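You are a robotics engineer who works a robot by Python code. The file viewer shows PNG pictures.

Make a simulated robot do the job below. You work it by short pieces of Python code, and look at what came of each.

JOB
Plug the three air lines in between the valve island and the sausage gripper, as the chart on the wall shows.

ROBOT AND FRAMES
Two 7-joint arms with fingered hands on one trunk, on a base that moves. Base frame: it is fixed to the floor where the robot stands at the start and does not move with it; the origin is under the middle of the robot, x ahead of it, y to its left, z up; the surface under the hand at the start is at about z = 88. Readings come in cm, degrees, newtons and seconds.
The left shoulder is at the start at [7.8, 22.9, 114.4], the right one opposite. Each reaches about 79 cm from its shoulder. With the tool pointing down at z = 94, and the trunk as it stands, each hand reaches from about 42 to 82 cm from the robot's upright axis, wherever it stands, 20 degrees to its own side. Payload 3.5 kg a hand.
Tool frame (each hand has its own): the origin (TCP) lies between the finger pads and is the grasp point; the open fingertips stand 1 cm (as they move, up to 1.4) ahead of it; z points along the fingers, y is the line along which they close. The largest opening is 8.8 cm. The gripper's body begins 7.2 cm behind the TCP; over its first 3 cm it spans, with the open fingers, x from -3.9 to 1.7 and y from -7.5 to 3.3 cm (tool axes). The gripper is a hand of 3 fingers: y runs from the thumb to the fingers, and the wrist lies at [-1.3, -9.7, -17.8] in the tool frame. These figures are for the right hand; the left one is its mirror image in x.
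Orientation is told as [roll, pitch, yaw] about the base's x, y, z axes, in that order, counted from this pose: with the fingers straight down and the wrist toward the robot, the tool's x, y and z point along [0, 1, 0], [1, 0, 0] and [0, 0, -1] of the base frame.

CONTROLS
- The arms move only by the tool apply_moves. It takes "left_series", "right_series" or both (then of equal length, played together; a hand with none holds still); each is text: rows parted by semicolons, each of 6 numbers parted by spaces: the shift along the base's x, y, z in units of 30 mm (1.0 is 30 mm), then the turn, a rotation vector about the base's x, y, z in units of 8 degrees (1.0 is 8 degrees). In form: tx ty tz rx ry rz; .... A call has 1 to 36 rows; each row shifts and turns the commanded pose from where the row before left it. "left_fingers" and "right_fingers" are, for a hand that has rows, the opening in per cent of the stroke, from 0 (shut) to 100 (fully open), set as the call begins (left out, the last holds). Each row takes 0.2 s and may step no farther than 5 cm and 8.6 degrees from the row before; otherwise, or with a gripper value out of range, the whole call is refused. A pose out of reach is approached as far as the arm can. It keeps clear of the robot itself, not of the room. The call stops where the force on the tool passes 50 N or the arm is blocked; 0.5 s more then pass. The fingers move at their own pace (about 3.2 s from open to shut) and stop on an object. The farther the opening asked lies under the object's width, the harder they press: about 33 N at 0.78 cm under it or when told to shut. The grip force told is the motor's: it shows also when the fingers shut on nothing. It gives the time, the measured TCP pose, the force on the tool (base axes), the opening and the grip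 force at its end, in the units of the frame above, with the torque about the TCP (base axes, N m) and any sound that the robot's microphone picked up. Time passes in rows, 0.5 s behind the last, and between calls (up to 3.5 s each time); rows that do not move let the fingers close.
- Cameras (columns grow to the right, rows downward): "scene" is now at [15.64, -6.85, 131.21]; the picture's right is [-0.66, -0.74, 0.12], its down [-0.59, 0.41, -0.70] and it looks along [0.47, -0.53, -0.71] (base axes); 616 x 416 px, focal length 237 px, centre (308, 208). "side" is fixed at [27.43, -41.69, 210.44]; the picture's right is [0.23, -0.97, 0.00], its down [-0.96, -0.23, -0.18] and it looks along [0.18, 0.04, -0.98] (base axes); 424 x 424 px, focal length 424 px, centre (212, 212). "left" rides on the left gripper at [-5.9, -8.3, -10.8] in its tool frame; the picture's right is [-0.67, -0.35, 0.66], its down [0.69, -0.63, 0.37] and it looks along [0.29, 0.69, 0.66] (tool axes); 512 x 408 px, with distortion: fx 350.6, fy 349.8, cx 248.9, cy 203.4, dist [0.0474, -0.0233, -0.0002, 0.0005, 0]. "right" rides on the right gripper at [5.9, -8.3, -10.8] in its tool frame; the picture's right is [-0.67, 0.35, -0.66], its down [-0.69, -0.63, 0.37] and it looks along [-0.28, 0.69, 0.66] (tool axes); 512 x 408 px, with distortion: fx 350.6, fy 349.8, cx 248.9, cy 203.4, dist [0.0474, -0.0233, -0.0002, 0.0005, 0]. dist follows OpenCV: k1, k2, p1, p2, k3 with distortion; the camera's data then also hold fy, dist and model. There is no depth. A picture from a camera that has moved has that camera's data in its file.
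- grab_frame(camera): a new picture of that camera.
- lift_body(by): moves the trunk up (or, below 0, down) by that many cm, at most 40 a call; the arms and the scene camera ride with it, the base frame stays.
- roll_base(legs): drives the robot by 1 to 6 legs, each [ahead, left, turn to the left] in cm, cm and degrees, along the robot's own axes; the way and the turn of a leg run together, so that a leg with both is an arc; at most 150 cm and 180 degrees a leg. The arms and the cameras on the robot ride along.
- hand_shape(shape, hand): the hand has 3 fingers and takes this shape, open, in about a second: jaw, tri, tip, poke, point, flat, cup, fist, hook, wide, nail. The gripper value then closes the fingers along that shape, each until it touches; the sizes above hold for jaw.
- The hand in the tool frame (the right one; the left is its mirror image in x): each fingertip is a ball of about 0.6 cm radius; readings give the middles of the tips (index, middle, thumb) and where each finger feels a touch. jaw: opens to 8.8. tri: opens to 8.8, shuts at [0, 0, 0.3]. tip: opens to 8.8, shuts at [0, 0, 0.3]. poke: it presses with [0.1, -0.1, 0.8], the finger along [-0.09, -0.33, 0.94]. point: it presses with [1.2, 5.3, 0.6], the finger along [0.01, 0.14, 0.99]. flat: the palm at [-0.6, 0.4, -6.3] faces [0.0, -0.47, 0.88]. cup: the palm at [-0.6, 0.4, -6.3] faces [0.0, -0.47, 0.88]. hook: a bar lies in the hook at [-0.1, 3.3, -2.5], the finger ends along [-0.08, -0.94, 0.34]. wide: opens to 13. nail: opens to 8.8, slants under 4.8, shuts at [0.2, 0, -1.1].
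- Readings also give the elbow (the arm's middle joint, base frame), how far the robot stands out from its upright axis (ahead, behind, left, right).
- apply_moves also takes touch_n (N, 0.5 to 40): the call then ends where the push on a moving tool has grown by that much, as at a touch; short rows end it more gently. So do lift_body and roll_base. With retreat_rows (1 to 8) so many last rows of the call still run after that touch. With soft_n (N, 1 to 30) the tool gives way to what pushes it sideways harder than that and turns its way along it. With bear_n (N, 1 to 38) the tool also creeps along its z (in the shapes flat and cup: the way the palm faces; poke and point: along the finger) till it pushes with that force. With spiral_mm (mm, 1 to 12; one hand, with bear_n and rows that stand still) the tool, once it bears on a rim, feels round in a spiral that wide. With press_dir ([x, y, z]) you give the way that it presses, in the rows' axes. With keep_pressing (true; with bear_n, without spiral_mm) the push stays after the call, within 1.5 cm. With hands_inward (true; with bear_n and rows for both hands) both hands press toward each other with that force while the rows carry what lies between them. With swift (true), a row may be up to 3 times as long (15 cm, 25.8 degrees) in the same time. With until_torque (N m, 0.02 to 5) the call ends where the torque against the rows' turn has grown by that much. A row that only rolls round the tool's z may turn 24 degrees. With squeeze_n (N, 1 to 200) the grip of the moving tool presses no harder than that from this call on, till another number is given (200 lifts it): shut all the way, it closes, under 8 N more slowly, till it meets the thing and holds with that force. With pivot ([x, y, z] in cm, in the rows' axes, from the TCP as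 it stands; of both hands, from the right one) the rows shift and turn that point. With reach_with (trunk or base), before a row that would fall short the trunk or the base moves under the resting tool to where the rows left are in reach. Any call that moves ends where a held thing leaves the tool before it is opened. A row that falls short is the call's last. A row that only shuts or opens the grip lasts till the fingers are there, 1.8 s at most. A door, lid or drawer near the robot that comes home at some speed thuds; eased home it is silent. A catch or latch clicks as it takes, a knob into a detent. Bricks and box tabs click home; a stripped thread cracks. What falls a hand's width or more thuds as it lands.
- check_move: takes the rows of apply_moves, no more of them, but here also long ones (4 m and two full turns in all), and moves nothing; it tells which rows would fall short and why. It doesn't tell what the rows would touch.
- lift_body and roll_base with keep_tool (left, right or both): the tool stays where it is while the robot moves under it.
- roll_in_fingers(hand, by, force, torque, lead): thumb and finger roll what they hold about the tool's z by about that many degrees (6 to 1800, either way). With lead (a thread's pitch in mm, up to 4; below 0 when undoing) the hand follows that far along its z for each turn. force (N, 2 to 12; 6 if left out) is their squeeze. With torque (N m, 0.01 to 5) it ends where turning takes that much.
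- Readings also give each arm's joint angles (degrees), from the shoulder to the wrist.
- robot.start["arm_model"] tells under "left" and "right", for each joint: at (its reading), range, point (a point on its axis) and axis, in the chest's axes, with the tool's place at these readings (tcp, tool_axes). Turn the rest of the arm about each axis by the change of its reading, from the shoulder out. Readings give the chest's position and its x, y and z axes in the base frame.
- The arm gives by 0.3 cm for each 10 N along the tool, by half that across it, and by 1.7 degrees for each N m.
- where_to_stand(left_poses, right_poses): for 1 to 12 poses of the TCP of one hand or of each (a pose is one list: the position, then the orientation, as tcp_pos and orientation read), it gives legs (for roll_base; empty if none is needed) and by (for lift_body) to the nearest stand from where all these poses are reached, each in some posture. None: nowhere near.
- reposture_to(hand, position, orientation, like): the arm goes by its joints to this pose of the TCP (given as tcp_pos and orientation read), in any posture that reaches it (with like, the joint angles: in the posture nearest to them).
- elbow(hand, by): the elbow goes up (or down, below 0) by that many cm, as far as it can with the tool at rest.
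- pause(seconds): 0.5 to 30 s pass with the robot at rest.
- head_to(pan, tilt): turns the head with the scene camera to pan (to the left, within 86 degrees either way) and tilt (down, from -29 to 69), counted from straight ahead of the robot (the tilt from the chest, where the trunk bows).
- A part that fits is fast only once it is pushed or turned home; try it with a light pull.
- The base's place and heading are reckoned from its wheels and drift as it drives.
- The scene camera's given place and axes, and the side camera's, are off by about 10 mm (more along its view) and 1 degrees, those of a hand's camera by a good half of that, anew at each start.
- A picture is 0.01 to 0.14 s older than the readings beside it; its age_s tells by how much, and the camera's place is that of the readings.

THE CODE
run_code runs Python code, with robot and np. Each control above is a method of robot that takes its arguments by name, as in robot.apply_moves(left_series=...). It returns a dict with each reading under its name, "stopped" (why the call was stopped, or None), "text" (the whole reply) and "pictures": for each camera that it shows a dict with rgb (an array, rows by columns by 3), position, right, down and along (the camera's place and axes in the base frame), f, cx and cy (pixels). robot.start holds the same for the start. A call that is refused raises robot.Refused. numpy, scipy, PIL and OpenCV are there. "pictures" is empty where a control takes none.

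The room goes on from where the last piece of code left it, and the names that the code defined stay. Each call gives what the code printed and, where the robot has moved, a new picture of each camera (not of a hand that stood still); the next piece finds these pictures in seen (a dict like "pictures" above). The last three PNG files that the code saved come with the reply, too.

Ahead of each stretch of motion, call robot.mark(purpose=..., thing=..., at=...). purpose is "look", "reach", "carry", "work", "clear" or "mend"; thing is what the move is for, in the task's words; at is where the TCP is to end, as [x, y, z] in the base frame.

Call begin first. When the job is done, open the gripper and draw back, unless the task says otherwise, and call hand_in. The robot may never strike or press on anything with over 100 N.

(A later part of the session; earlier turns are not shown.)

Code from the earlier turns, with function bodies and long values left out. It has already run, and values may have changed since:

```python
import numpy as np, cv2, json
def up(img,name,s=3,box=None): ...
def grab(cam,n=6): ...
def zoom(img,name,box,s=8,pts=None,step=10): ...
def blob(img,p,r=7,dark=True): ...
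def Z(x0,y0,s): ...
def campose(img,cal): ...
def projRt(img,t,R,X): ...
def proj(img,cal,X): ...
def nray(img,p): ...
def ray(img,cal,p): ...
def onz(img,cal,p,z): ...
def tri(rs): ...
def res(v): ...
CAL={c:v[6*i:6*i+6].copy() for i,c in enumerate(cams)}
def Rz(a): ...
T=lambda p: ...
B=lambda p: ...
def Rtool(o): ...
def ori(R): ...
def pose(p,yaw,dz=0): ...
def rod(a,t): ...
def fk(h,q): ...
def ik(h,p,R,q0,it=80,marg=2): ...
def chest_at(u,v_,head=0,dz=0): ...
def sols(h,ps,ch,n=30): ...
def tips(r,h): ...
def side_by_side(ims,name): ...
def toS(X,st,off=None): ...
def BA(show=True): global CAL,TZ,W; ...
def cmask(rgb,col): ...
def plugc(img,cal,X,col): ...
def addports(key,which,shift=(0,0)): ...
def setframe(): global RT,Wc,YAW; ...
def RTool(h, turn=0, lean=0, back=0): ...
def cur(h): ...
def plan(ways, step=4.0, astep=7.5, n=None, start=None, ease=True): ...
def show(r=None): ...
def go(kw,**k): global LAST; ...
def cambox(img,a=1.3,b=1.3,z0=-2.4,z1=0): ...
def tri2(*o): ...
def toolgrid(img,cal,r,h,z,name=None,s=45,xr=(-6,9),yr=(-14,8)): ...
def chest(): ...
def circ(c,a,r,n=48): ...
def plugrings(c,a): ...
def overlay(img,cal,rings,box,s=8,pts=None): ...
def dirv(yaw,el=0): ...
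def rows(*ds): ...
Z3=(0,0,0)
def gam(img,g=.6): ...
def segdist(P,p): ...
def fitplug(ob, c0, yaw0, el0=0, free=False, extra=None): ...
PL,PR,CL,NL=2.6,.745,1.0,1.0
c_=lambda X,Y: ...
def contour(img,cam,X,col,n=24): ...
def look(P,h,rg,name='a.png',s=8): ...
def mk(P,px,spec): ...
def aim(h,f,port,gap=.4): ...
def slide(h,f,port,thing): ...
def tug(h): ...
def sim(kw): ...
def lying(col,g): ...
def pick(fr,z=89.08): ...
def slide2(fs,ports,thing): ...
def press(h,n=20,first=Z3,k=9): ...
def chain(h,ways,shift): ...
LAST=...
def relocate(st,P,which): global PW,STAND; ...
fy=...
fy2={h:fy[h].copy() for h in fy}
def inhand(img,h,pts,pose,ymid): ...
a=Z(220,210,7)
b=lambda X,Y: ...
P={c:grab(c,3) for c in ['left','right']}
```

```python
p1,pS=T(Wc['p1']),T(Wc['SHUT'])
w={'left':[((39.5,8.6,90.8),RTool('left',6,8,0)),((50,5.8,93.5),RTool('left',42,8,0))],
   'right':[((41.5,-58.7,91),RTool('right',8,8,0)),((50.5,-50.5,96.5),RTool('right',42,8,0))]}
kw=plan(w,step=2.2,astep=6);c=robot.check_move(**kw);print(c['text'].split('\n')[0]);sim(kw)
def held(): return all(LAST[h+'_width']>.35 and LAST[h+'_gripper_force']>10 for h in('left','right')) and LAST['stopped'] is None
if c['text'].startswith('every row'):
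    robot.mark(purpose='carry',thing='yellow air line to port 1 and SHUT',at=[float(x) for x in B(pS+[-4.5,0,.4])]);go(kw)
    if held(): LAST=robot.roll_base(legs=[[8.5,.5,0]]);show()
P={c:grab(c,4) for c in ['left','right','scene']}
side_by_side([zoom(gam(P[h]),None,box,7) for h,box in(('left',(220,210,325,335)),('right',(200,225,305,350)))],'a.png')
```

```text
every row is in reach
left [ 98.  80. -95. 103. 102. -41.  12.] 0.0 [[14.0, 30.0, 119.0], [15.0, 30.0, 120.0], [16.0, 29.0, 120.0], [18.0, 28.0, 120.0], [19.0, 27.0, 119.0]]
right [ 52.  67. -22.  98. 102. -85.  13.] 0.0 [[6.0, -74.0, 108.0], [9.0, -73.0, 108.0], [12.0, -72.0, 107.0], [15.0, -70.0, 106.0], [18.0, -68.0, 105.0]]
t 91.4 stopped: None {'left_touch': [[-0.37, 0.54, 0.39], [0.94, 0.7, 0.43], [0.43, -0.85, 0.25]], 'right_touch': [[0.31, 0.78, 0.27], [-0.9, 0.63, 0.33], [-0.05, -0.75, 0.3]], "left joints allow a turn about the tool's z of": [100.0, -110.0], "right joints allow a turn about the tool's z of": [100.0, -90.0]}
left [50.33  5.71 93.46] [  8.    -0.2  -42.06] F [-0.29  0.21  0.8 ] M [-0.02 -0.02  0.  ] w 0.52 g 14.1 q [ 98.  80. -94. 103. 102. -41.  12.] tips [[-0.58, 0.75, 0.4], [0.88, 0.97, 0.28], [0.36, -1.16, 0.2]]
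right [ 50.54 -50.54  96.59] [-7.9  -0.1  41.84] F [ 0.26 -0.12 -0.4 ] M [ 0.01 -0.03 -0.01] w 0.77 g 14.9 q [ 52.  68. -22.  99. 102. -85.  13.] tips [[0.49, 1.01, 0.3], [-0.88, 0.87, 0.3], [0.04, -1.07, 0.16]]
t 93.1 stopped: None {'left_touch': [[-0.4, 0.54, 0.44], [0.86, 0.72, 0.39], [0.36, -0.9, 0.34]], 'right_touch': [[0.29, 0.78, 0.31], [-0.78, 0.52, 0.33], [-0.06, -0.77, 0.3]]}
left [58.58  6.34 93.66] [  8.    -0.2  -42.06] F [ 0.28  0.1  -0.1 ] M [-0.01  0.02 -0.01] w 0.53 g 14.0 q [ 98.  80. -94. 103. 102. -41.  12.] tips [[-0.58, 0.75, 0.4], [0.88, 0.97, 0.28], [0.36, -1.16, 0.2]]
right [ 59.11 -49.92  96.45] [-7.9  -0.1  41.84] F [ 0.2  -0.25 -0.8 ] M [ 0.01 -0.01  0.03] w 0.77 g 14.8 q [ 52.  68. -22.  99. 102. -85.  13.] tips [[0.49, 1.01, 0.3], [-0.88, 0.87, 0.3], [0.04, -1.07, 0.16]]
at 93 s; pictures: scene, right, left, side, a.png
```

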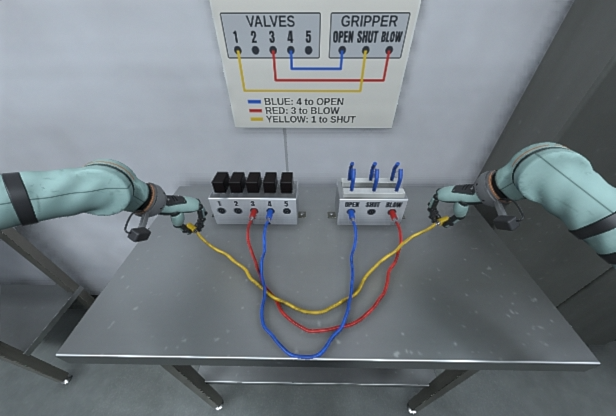

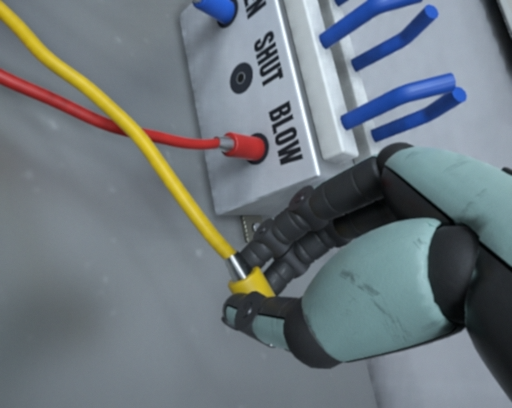

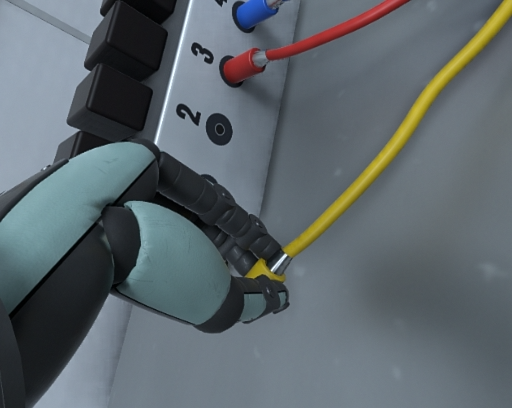

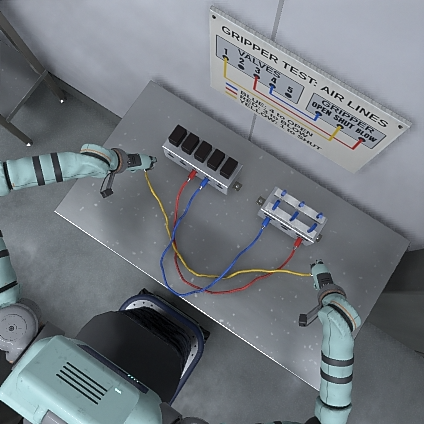

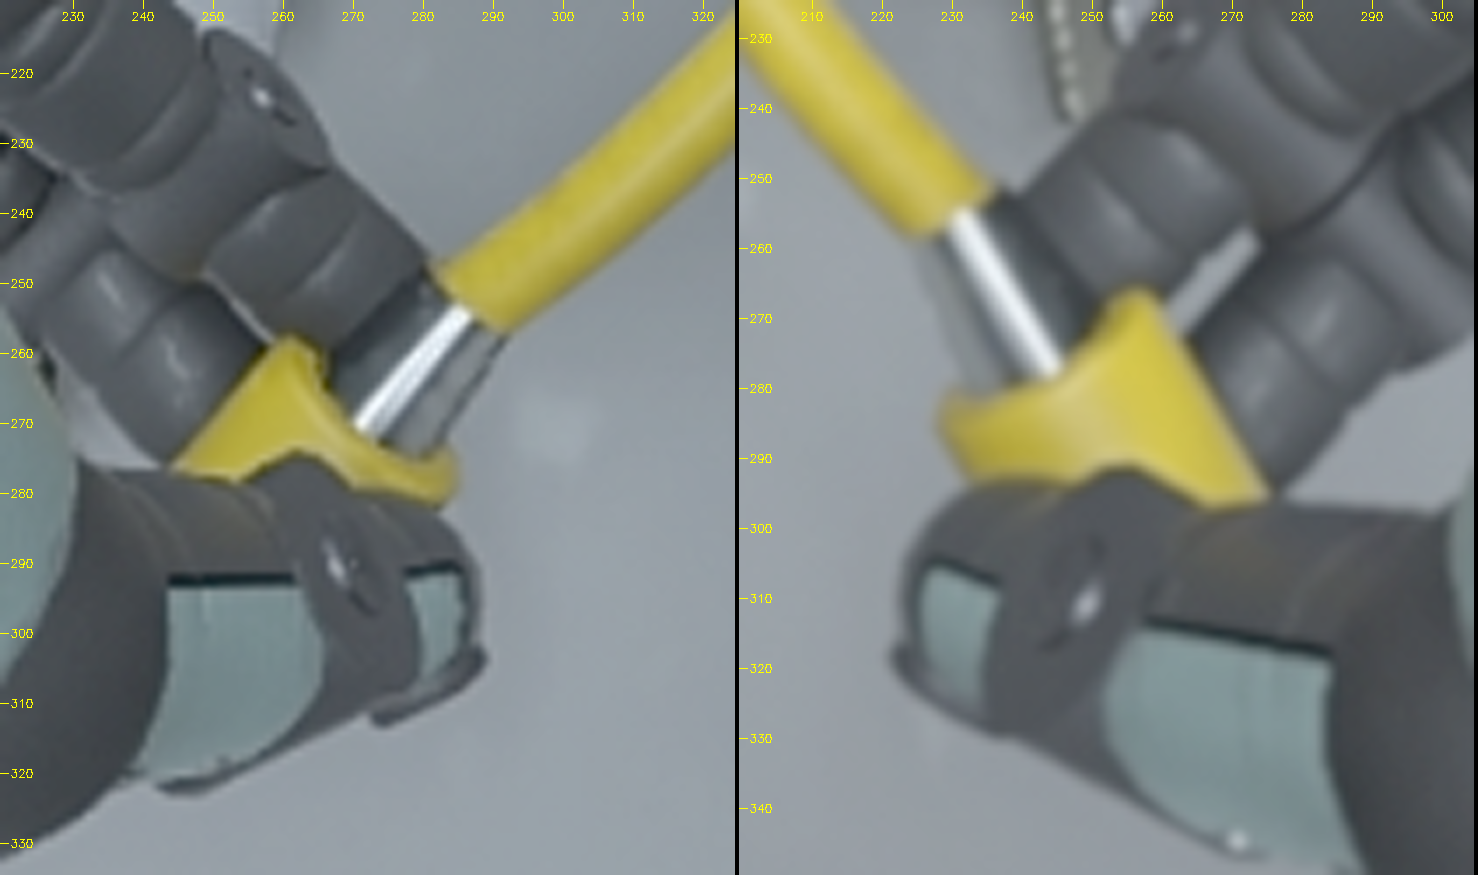

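```python
old=T(Wc['p5']);relocate(3,P,{'scene':['p1','p2','p5','SHUT'],'left':['p2'],'right':['SHUT']});dd=T(Wc['p5'])-old;print(dd)
p1,pS=T(Wc['p1']),T(Wc['SHUT'])
w={'left':[((59.6,4,93.6),RTool('left',66,8,0)),((60.5,2.4,93.4),RTool('left',83,8,0)),(p1+[-4.8,-.15,.42],RTool('left',90,9,0))],
   'right':[((59.8,-42,96.8),RTool('right',70,8,0)),((60.5,-37,95.6),RTool('right',86,9,0)),(pS+[-4.7,.1,.42],RTool('right',90,11,0))]}
kw=plan(w,step=2.2,astep=6);c=robot.check_move(**kw);print(c['text'].split('\n')[0]);sim(kw)
if c['text'].startswith('every row') and np.linalg.norm(dd)<.8:
    go(kw)
    P={c:grab(c,4) for c in ['left','right','scene']}
    pxL=look(P,'left',plugrings(cur('left')[0]+B([1.05,.15,-.42]),dirv(0)),'a.png');pxR=look(P,'right',plugrings(cur('right')[0]+B([.95,-.1,-.42]),dirv(0)),'b.png')
```

```text
scenes3 p1 [221.22 209.97] [0.02 0.26] [5.32 8.26]
scenes3 p2 [237.64 210.09] [-0.04  0.32] [5.37 8.26]
scenes3 p5 [286.66 210.48] [-0.25  0.16] [5.5  7.68]
scenes3 SHUT [371.11 210.96] [-0.21  0.49] [5.38 8.14]
lefts3 p2 [217.09 130.42] [ 1.55 -1.55] [25.55 32.92]
rights3 SHUT [241.03  79.  ] [-0.09 -1.21] [20.82 31.72]
{0: array([0., 0., 0.]), 1: array([0.1 , 0.58, 0.24]), 2: array([0.22, 0.27, 0.23]), 3: array([0.12, 0.32, 0.24])} [-0.59  0.08 -0.3  -0.13  0.67  0.41  0.91 -0.75 -0.52  1.12 -0.8   0.56 -0.1   0.04  0.05]
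[-0.11 -0.    0.  ]
every row is in reach
left [ 88.  64. -77.  75. 147. -71. -55.] 0.02 [[28.0, 28.0, 119.0], [29.0, 27.0, 118.0], [30.0, 26.0, 117.0], [31.0, 25.0, 116.0], [33.0, 24.0, 114.0]]
right [ 64.  45. -28.  79. 117. -98. -29.] 0.02 [[27.0, -67.0, 105.0], [29.0, -66.0, 105.0], [31.0, -64.0, 104.0], [34.0, -61.0, 104.0], [35.0, -59.0, 103.0]]
t 96.6 stopped: None {'left_touch': [[-0.53, 0.57, 0.41], [1.06, 0.53, 0.38], [0.4, -0.83, 0.33]], 'right_touch': [[0.3, 0.69, 0.29], [-0.96, 0.59, 0.28], [-0.18, -0.81, 0.24]], "left joints allow a turn about the tool's z of": [80.0, -40.0], "right joints allow a turn about the tool's z of": [140.0, -200.0]}
left [61.19  1.96 92.96] [  9.2   -0.2  -89.96] F [ 0.19 -1.1  -0.2 ] M [ 0.05 -0.   -0.03] w 0.42 g 13.6 q [ 87.  65. -77.  76. 147. -70. -54.] tips [[-0.66, 0.69, 0.39], [1.0, 1.03, 0.42], [0.27, -1.08, 0.39]]
right [ 61.24 -36.36  93.14] [-11.    -0.2   90.04] F [ 0.49 -0.46 -0.4 ] M [ 0.   -0.01 -0.04] w 0.84 g 14.7 q [ 64.  45. -29.  80. 118. -98. -29.] tips [[0.46, 1.02, 0.19], [-0.96, 1.07, 0.34], [-0.24, -1.09, 0.15]]
[('left', (np.int64(218), np.int64(233), np.int64(302), np.int64(337)), 8), ('right', (np.int64(329), 0, np.int64(401), np.int64(87)), 8), ('scene', (np.int64(200), np.int64(199), np.int64(230), np.int64(241)), 20)] [   0  676 1256 1860]
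[('right', (np.int64(218), np.int64(248), np.int64(302), np.int64(352)), 8), ('left', (np.int64(104), 0, np.int64(176), np.int64(87)), 8), ('scene', (np.int64(360), np.int64(199), np.int64(390), np.int64(241)), 20)] [   0  676 1256 1860]
at 97 s; pictures: scene, right, left, side, a.png, b.png
```

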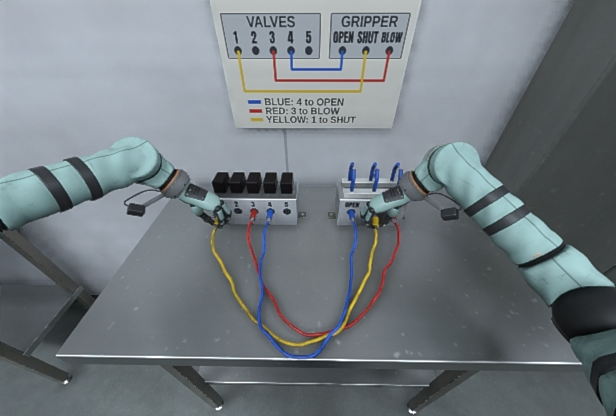

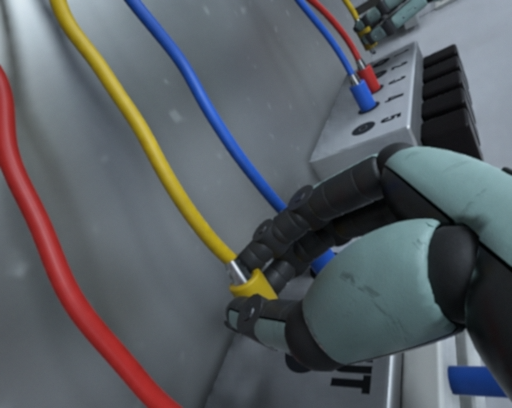

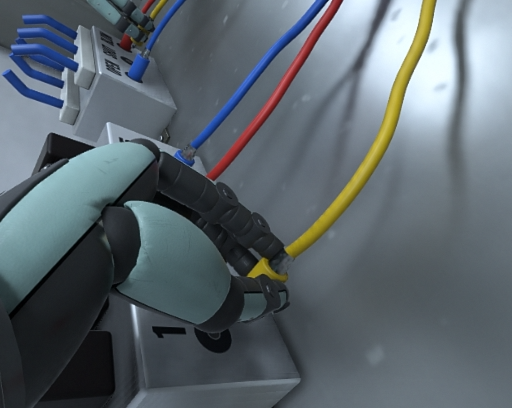

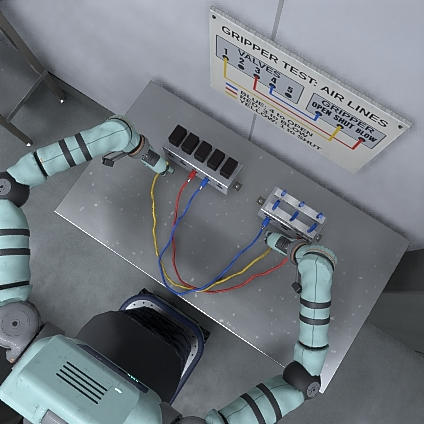

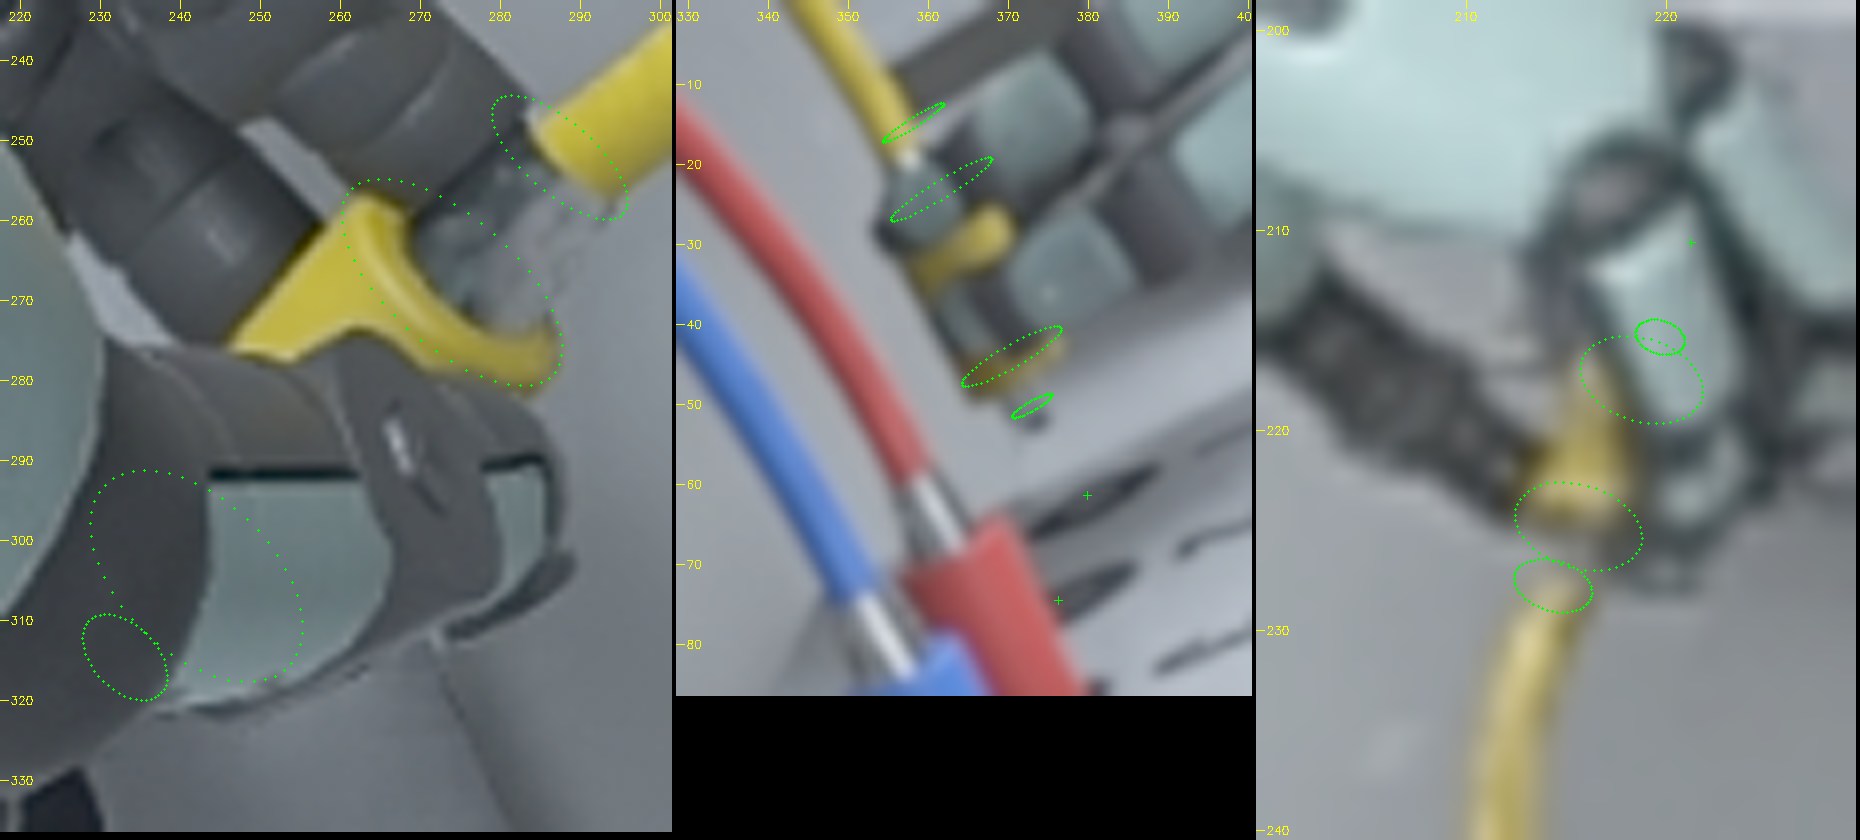

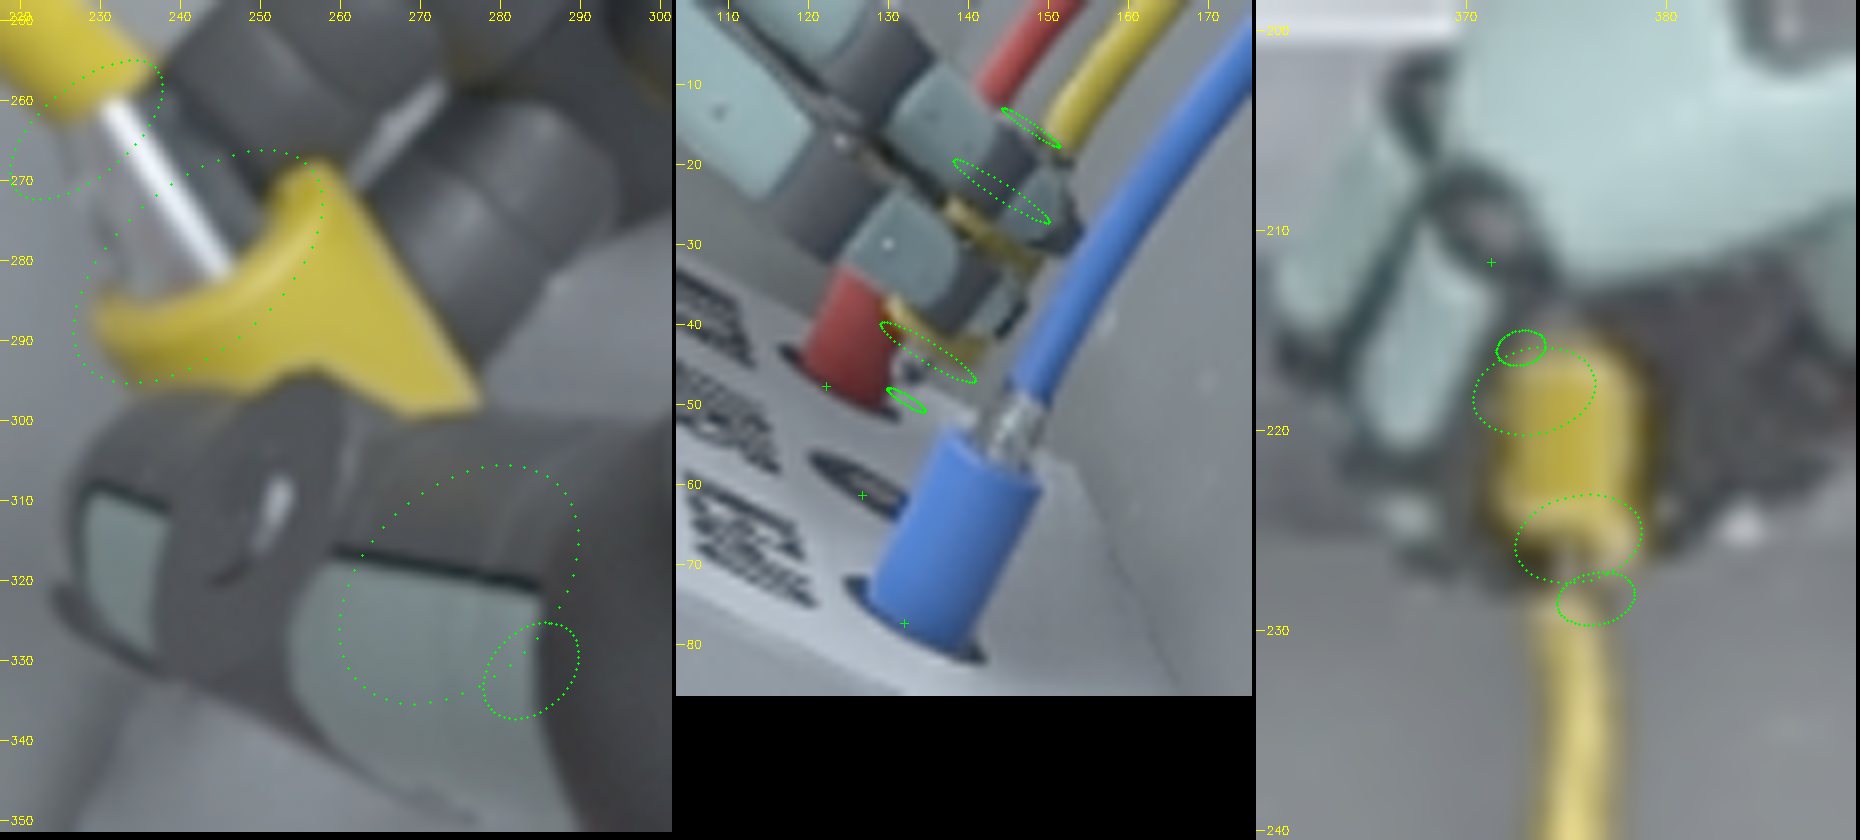

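```python
obl=mk(P,pxL,[('left','hull',[(230,345),(300,260),(350,203),(375,192),(560,335),(555,378)],.7),('left','rear',[(375,265),(415,335),(490,385)],1.5),('left','collar',[(568,165)],1.),
('right','nipple',[(1039-8,428-8)],1.),('right','collar',[(906-8,148-8)],1.5),('right','hull',[(975-8,404-8),(1020-8,385-8),(1064-8,350-8)],1.),('scene','collar',[(1566,578)],.7),('scene','hull',[(1553,420)],.6)])
fl=fitplug(obl,T(cur('left')[0])+[1.05,.15,-.42],0)
obr=mk(P,pxR,[('right','hull',[(480,398),(410,285),(340,178),(310,160),(88,315),(100,360),(128,392)],.7),('right','rear',[(305,235),(250,305),(160,340)],1.5),('right','collar',[(105,97)],1.2),
('left','nipple',[(908-5,383+6)],1.),('left','collar',[(1057-5,142+6)],1.5),('left','hull',[(880-5,325+6),(930-5,350+6),(975-5,370+6)],1.),('scene','hull',[(1575,335),(1500,430),(1643,430)],.5),('scene','collar',[(1568,597)],.7)])
fr_=fitplug(obr,T(cur('right')[0])+[.95,-.15,-.42],-6)
for h,f,pt,nm in(('left',fl,p1,'a.png'),('right',fr_,pS,'b.png')):
    p,R=cur(h);print('tool',R.T@(B(f[:3])-p),'tip',f[:3]+T(dirv(*f[3:5]))*2.3,pt);look(P,h,plugrings(B(f[:3]),dirv(*f[3:5])),nm)
zoom(gam(P['left']),'c.png',(170,300,260,380),8,[proj(P['left'],CAL['left'],Wc['p1'])]);
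```

```text
fit [62.32  2.08 92.45  0.99  1.8 ] sd [0.03 0.04 0.04 1.49 1.33] res [-0.1 -0.4 -0.2  0.7 -0.1  0.4  1.  -0.2 -0.3 -0.3 -0.2  0.9  0.5  0.5 -0.3 -0.1 -0.   0.  -0.1  0.9 -0.7]
fit [ 62.22 -36.57  92.78 -10.01   2.99] sd [0.04 0.04 0.04 1.39 1.22] res [-0.4 -0.6 -0.3  0.6  0.6 -0.6  0.4  0.8 -0.4  0.4  0.3 -0.2 -2.1  0.7 -1.3 -0.7 -0.6  1.3 -1.  -0.7 -0.1 -1.6  0.1  0.1]
tool [ 1.04 -0.12  0.69] tip [64.62  2.12 92.52] [65.93  2.13 92.76]
[('left', (np.int64(218), np.int64(233), np.int64(302), np.int64(337)), 8), ('right', (np.int64(329), 0, np.int64(401), np.int64(87)), 8), ('scene', (np.int64(205), np.int64(199), np.int64(235), np.int64(241)), 20)] [   0  676 1256 1860]
tool [-0.89 -0.2   0.54] tip [ 64.48 -36.96  92.9 ] [ 65.9  -36.4   92.75]
[('right', (np.int64(218), np.int64(253), np.int64(302), np.int64(357)), 8), ('left', (np.int64(104), 0, np.int64(176), np.int64(87)), 8), ('scene', (np.int64(360), np.int64(199), np.int64(390), np.int64(241)), 20)] [   0  676 1256 1860]
at 97 s; pictures: a.png, b.png, c.png
```

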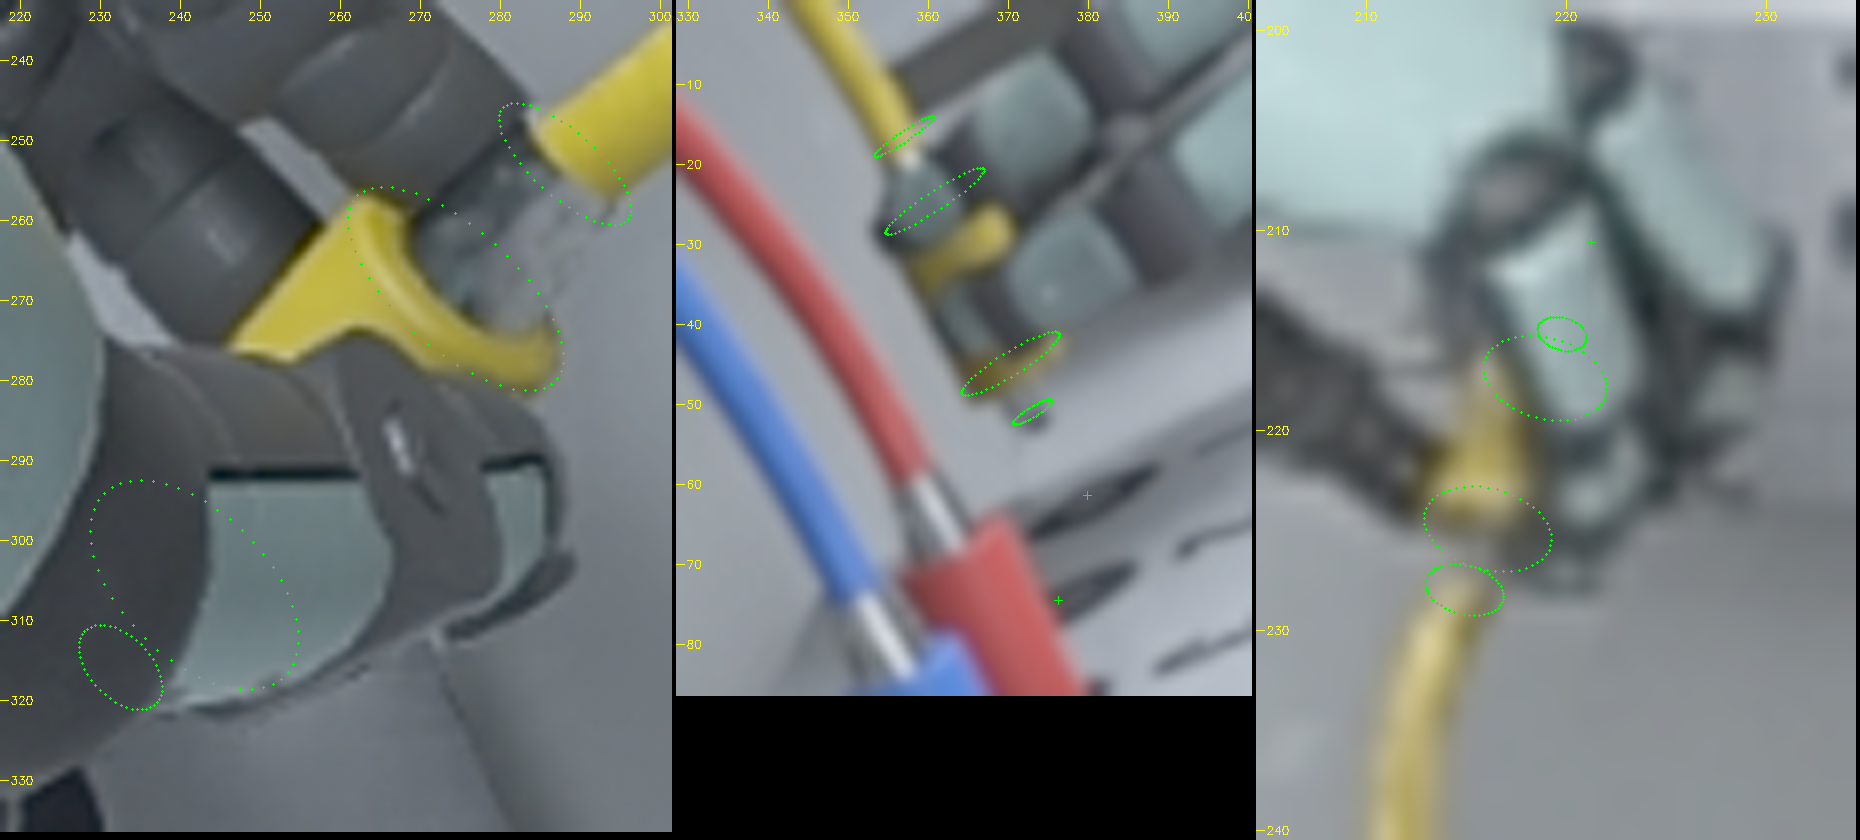

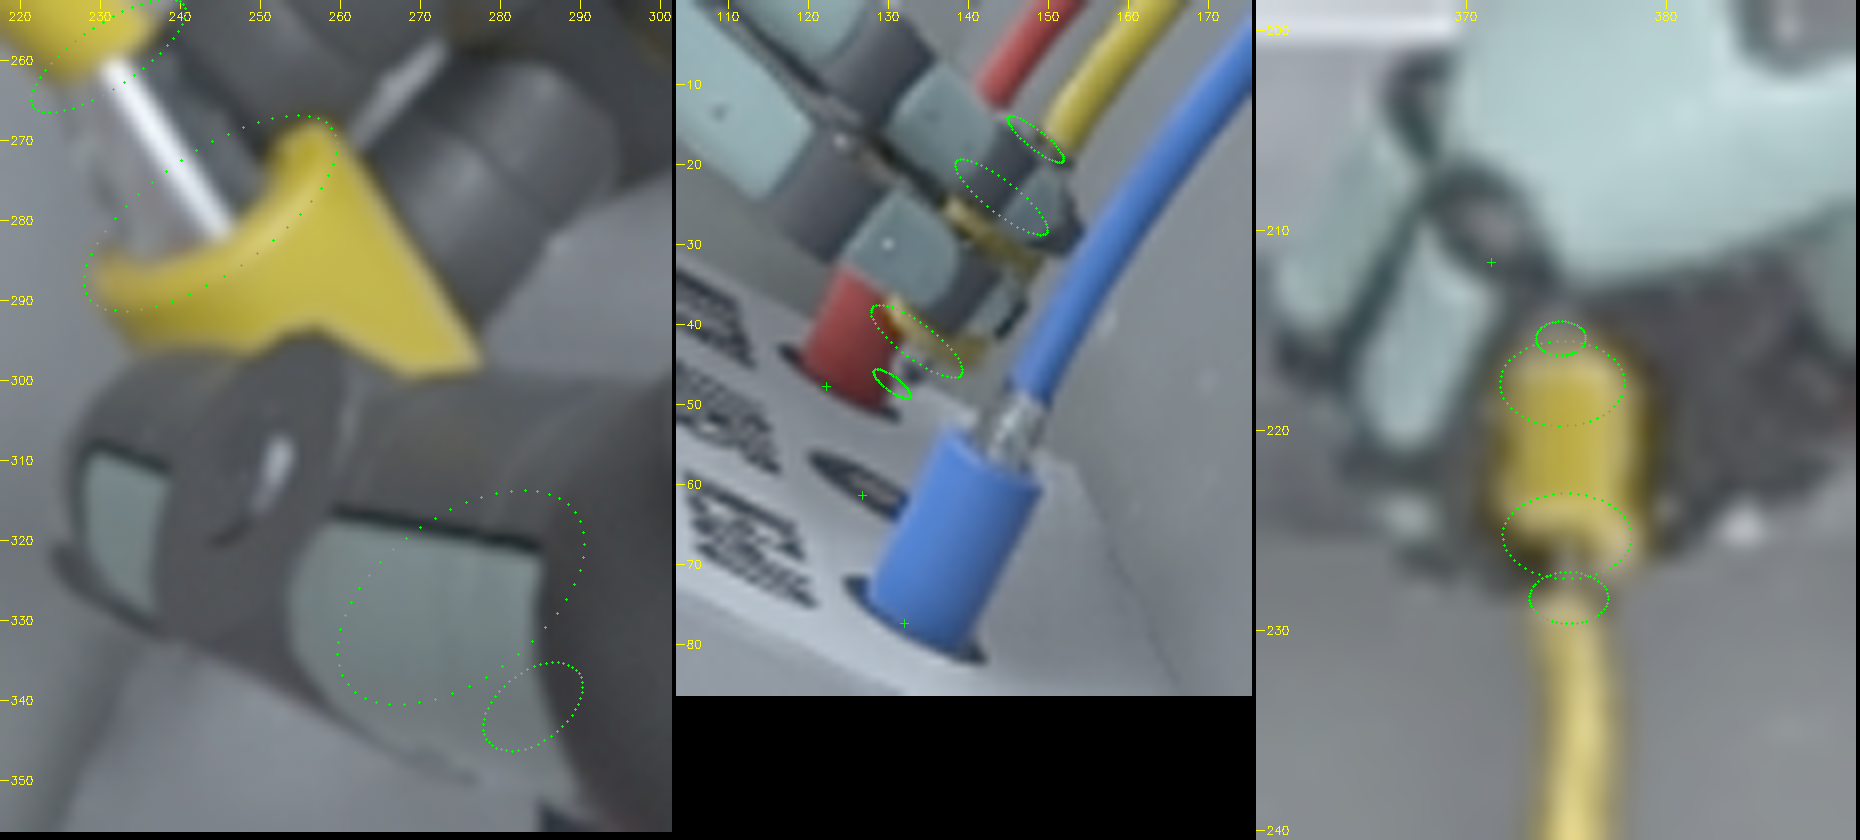

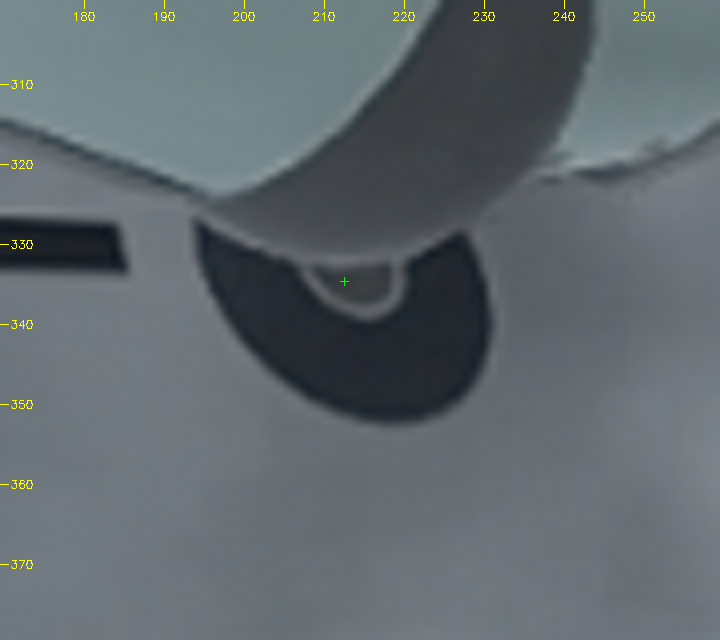

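```python
tip=fr_[:3]+T(dirv(*fr_[3:5]))*2.3;f2=np.r_[tip-T(dirv(-8,1))*2.3,-8,1]
f1=fl.copy();f1[1]+=.04
face=slide2({'left':f1,'right':f2},{'left':'p1','right':'SHUT'},'yellow air line into port 1 and SHUT')
P={c:grab(c,3) for c in ['left','right','scene']}
pxL=look(P,'left',plugrings(Wc['p1']-dirv(0)*(PL/2+.5),dirv(0)),'a.png');pxR=look(P,'right',plugrings(Wc['SHUT']-dirv(0)*(PL/2+.5),dirv(0)),'b.png');
```

```text
left tip at the face when u = 62.5 [62.1   1.99 93.31]
right tip at the face when u = 62.61 [ 62.21 -36.25  93.05]
t 99.0 stopped: stopped in row 10 (left hand): the force on the tool changed by as much as was asked; the commanded pose now lies on the row's line, as far along as the tool got {'left_touch': [[-0.43, 0.49, 0.45], [0.89, 0.75, 0.4], [0.39, -0.75, 0.33]], 'right_touch': [[1.16, 0.54, 0.21], [-0.64, 0.66, 0.3], [-0.03, -0.81, 0.34]], "left joints allow a turn about the tool's z of": [50.0, -50.0], "right joints allow a turn about the tool's z of": [150.0, -60.0], 'stopped in row 10 (left hand)': "the force on the tool changed by as much as was asked; the commanded pose now lies on the row's line, as far along as the tool got"}
left [62.89  2.17 93.37] [  7.3    0.1  -91.16] F [-1.29 -0.25  0.1 ] M [-0.01 -0.    0.  ] w 0.37 g 20.0 q [ 87.  60. -73.  67. 149. -79. -54.] tips [[-0.59, 0.87, 0.47], [0.91, 0.97, 0.41], [0.33, -1.15, 0.24]]
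right [ 62.92 -36.27  93.13] [-9.7   0.1  97.94] F [ 1.02 -2.82  1.1 ] M [-0.03 -0.06 -0.11] w 0.74 g 20.8 q [  70.   42.  -30.   67.  124. -105.  -38.] tips [[1.15, 0.74, 0.23], [-0.76, 0.99, 0.29], [-0.05, -0.98, 0.29]]
[('left', (np.int64(213), np.int64(238), np.int64(297), np.int64(342)), 8), ('right', (np.int64(349), np.int64(28), np.int64(421), np.int64(132)), 8), ('scene', (np.int64(205), np.int64(194), np.int64(235), np.int64(236)), 20)] [   0  676 1256 1860]
[('right', (np.int64(218), np.int64(263), np.int64(302), np.int64(367)), 8), ('left', (np.int64(99), 0, np.int64(171), np.int64(97)), 8), ('scene', (np.int64(360), np.int64(194), np.int64(390), np.int64(236)), 20)] [   0  676 1256 1860]
at 100 s; pictures: scene, right, left, side, a.png, b.png
```

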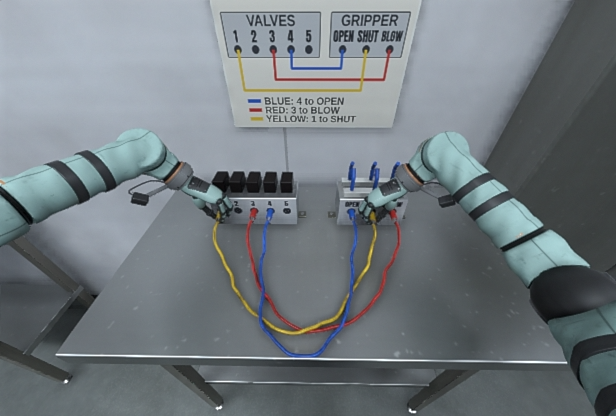

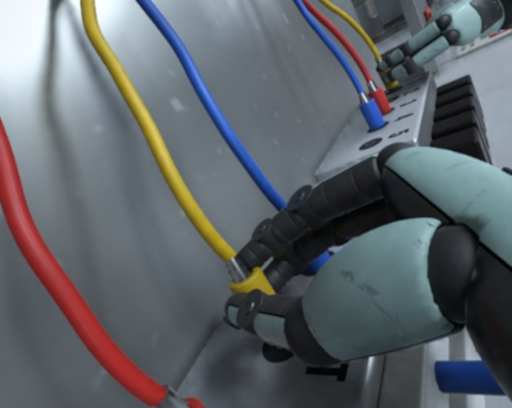

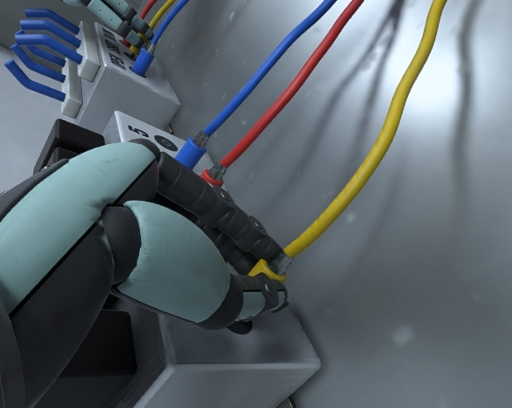

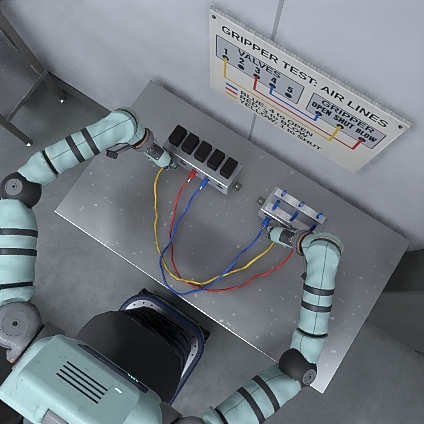

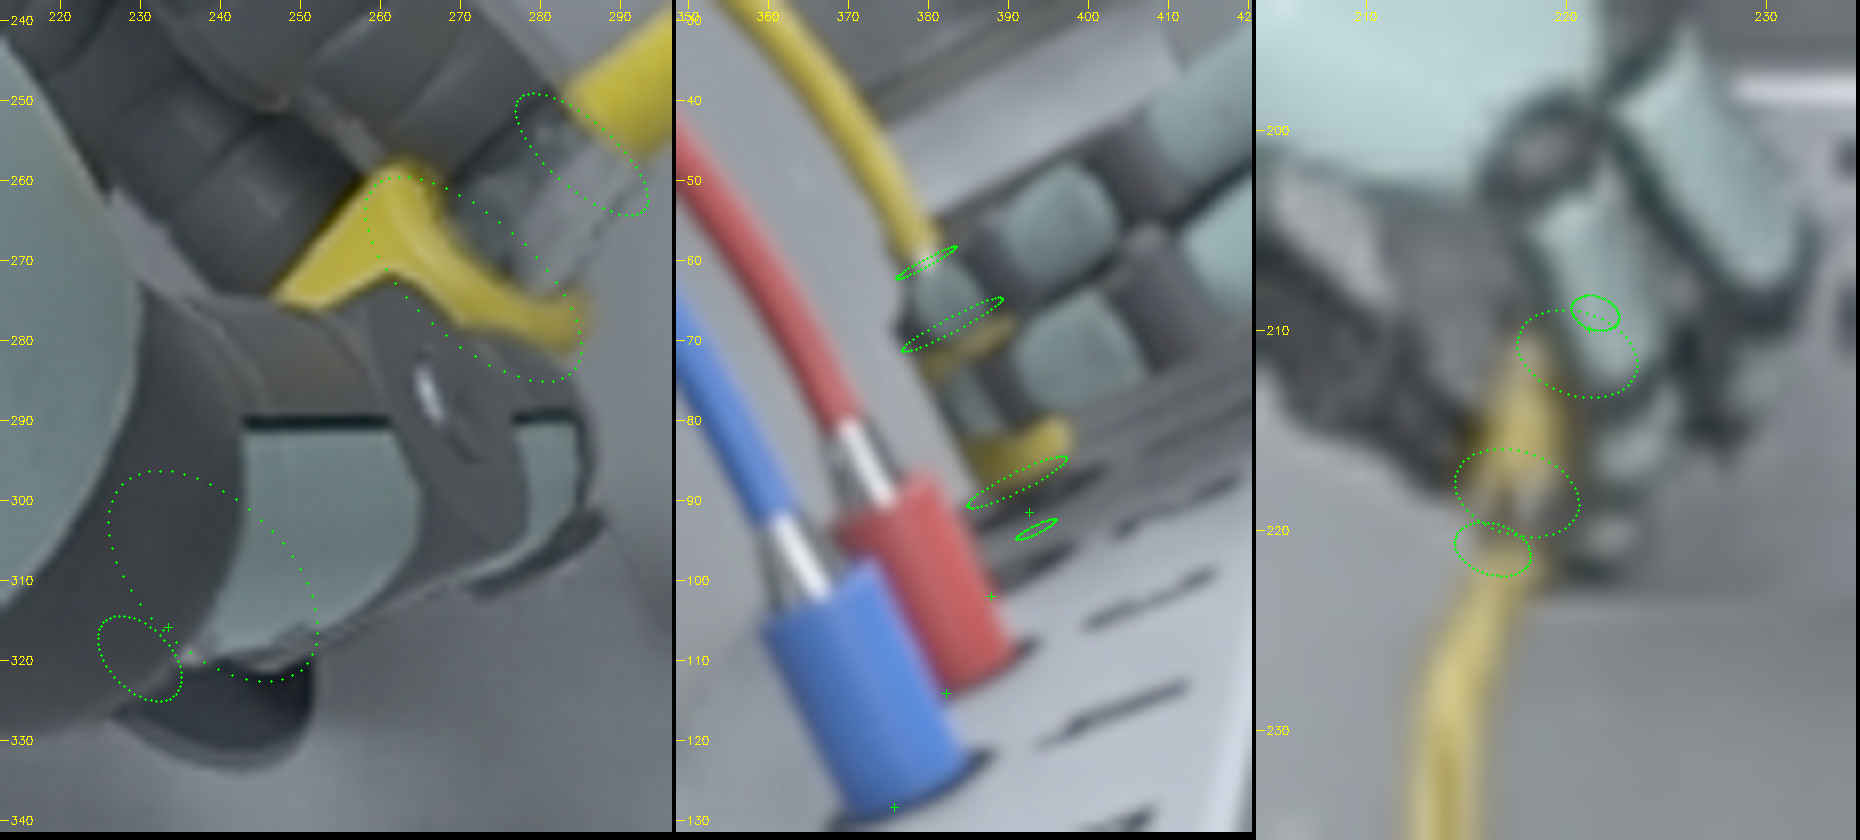

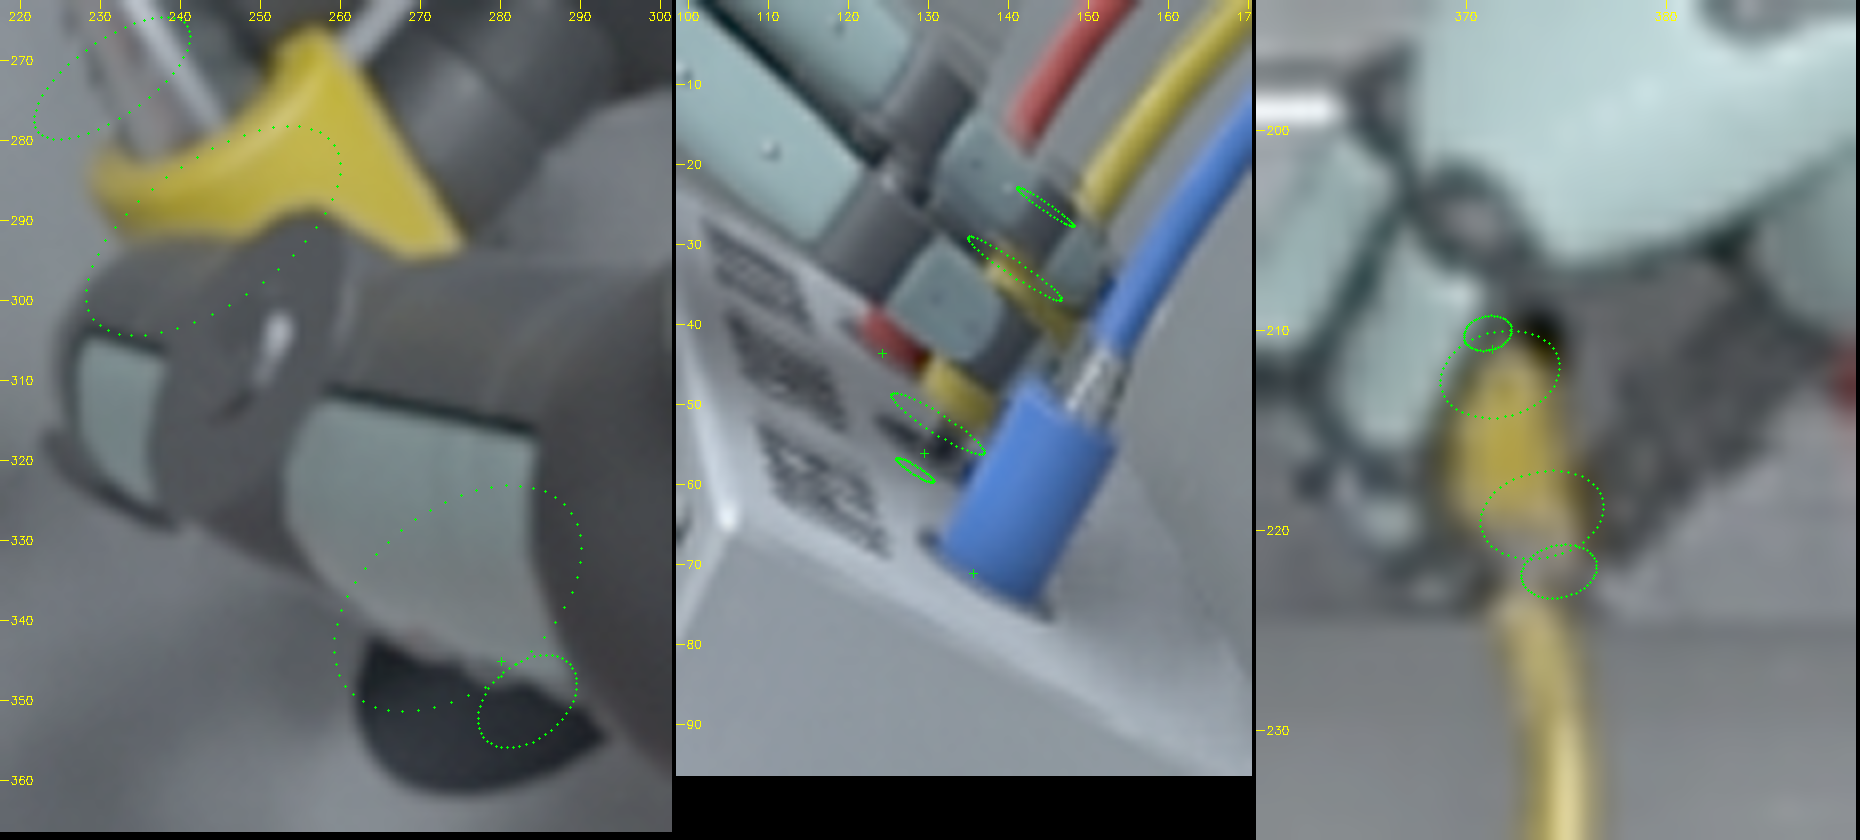

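```python
pxR=look(P,'right',plugrings(Wc['SHUT']-dirv(0)*(PL/2+1.2)+B([0,.3,0]),dirv(0)),'b.png')
```

```text
[('right', (np.int64(213), np.int64(243), np.int64(297), np.int64(347)), 8), ('left', (np.int64(104), 0, np.int64(176), np.int64(92)), 8), ('scene', (np.int64(355), np.int64(199), np.int64(385), np.int64(241)), 20)] [   0  676 1256 1860]
at 100 s; pictures: b.png
```

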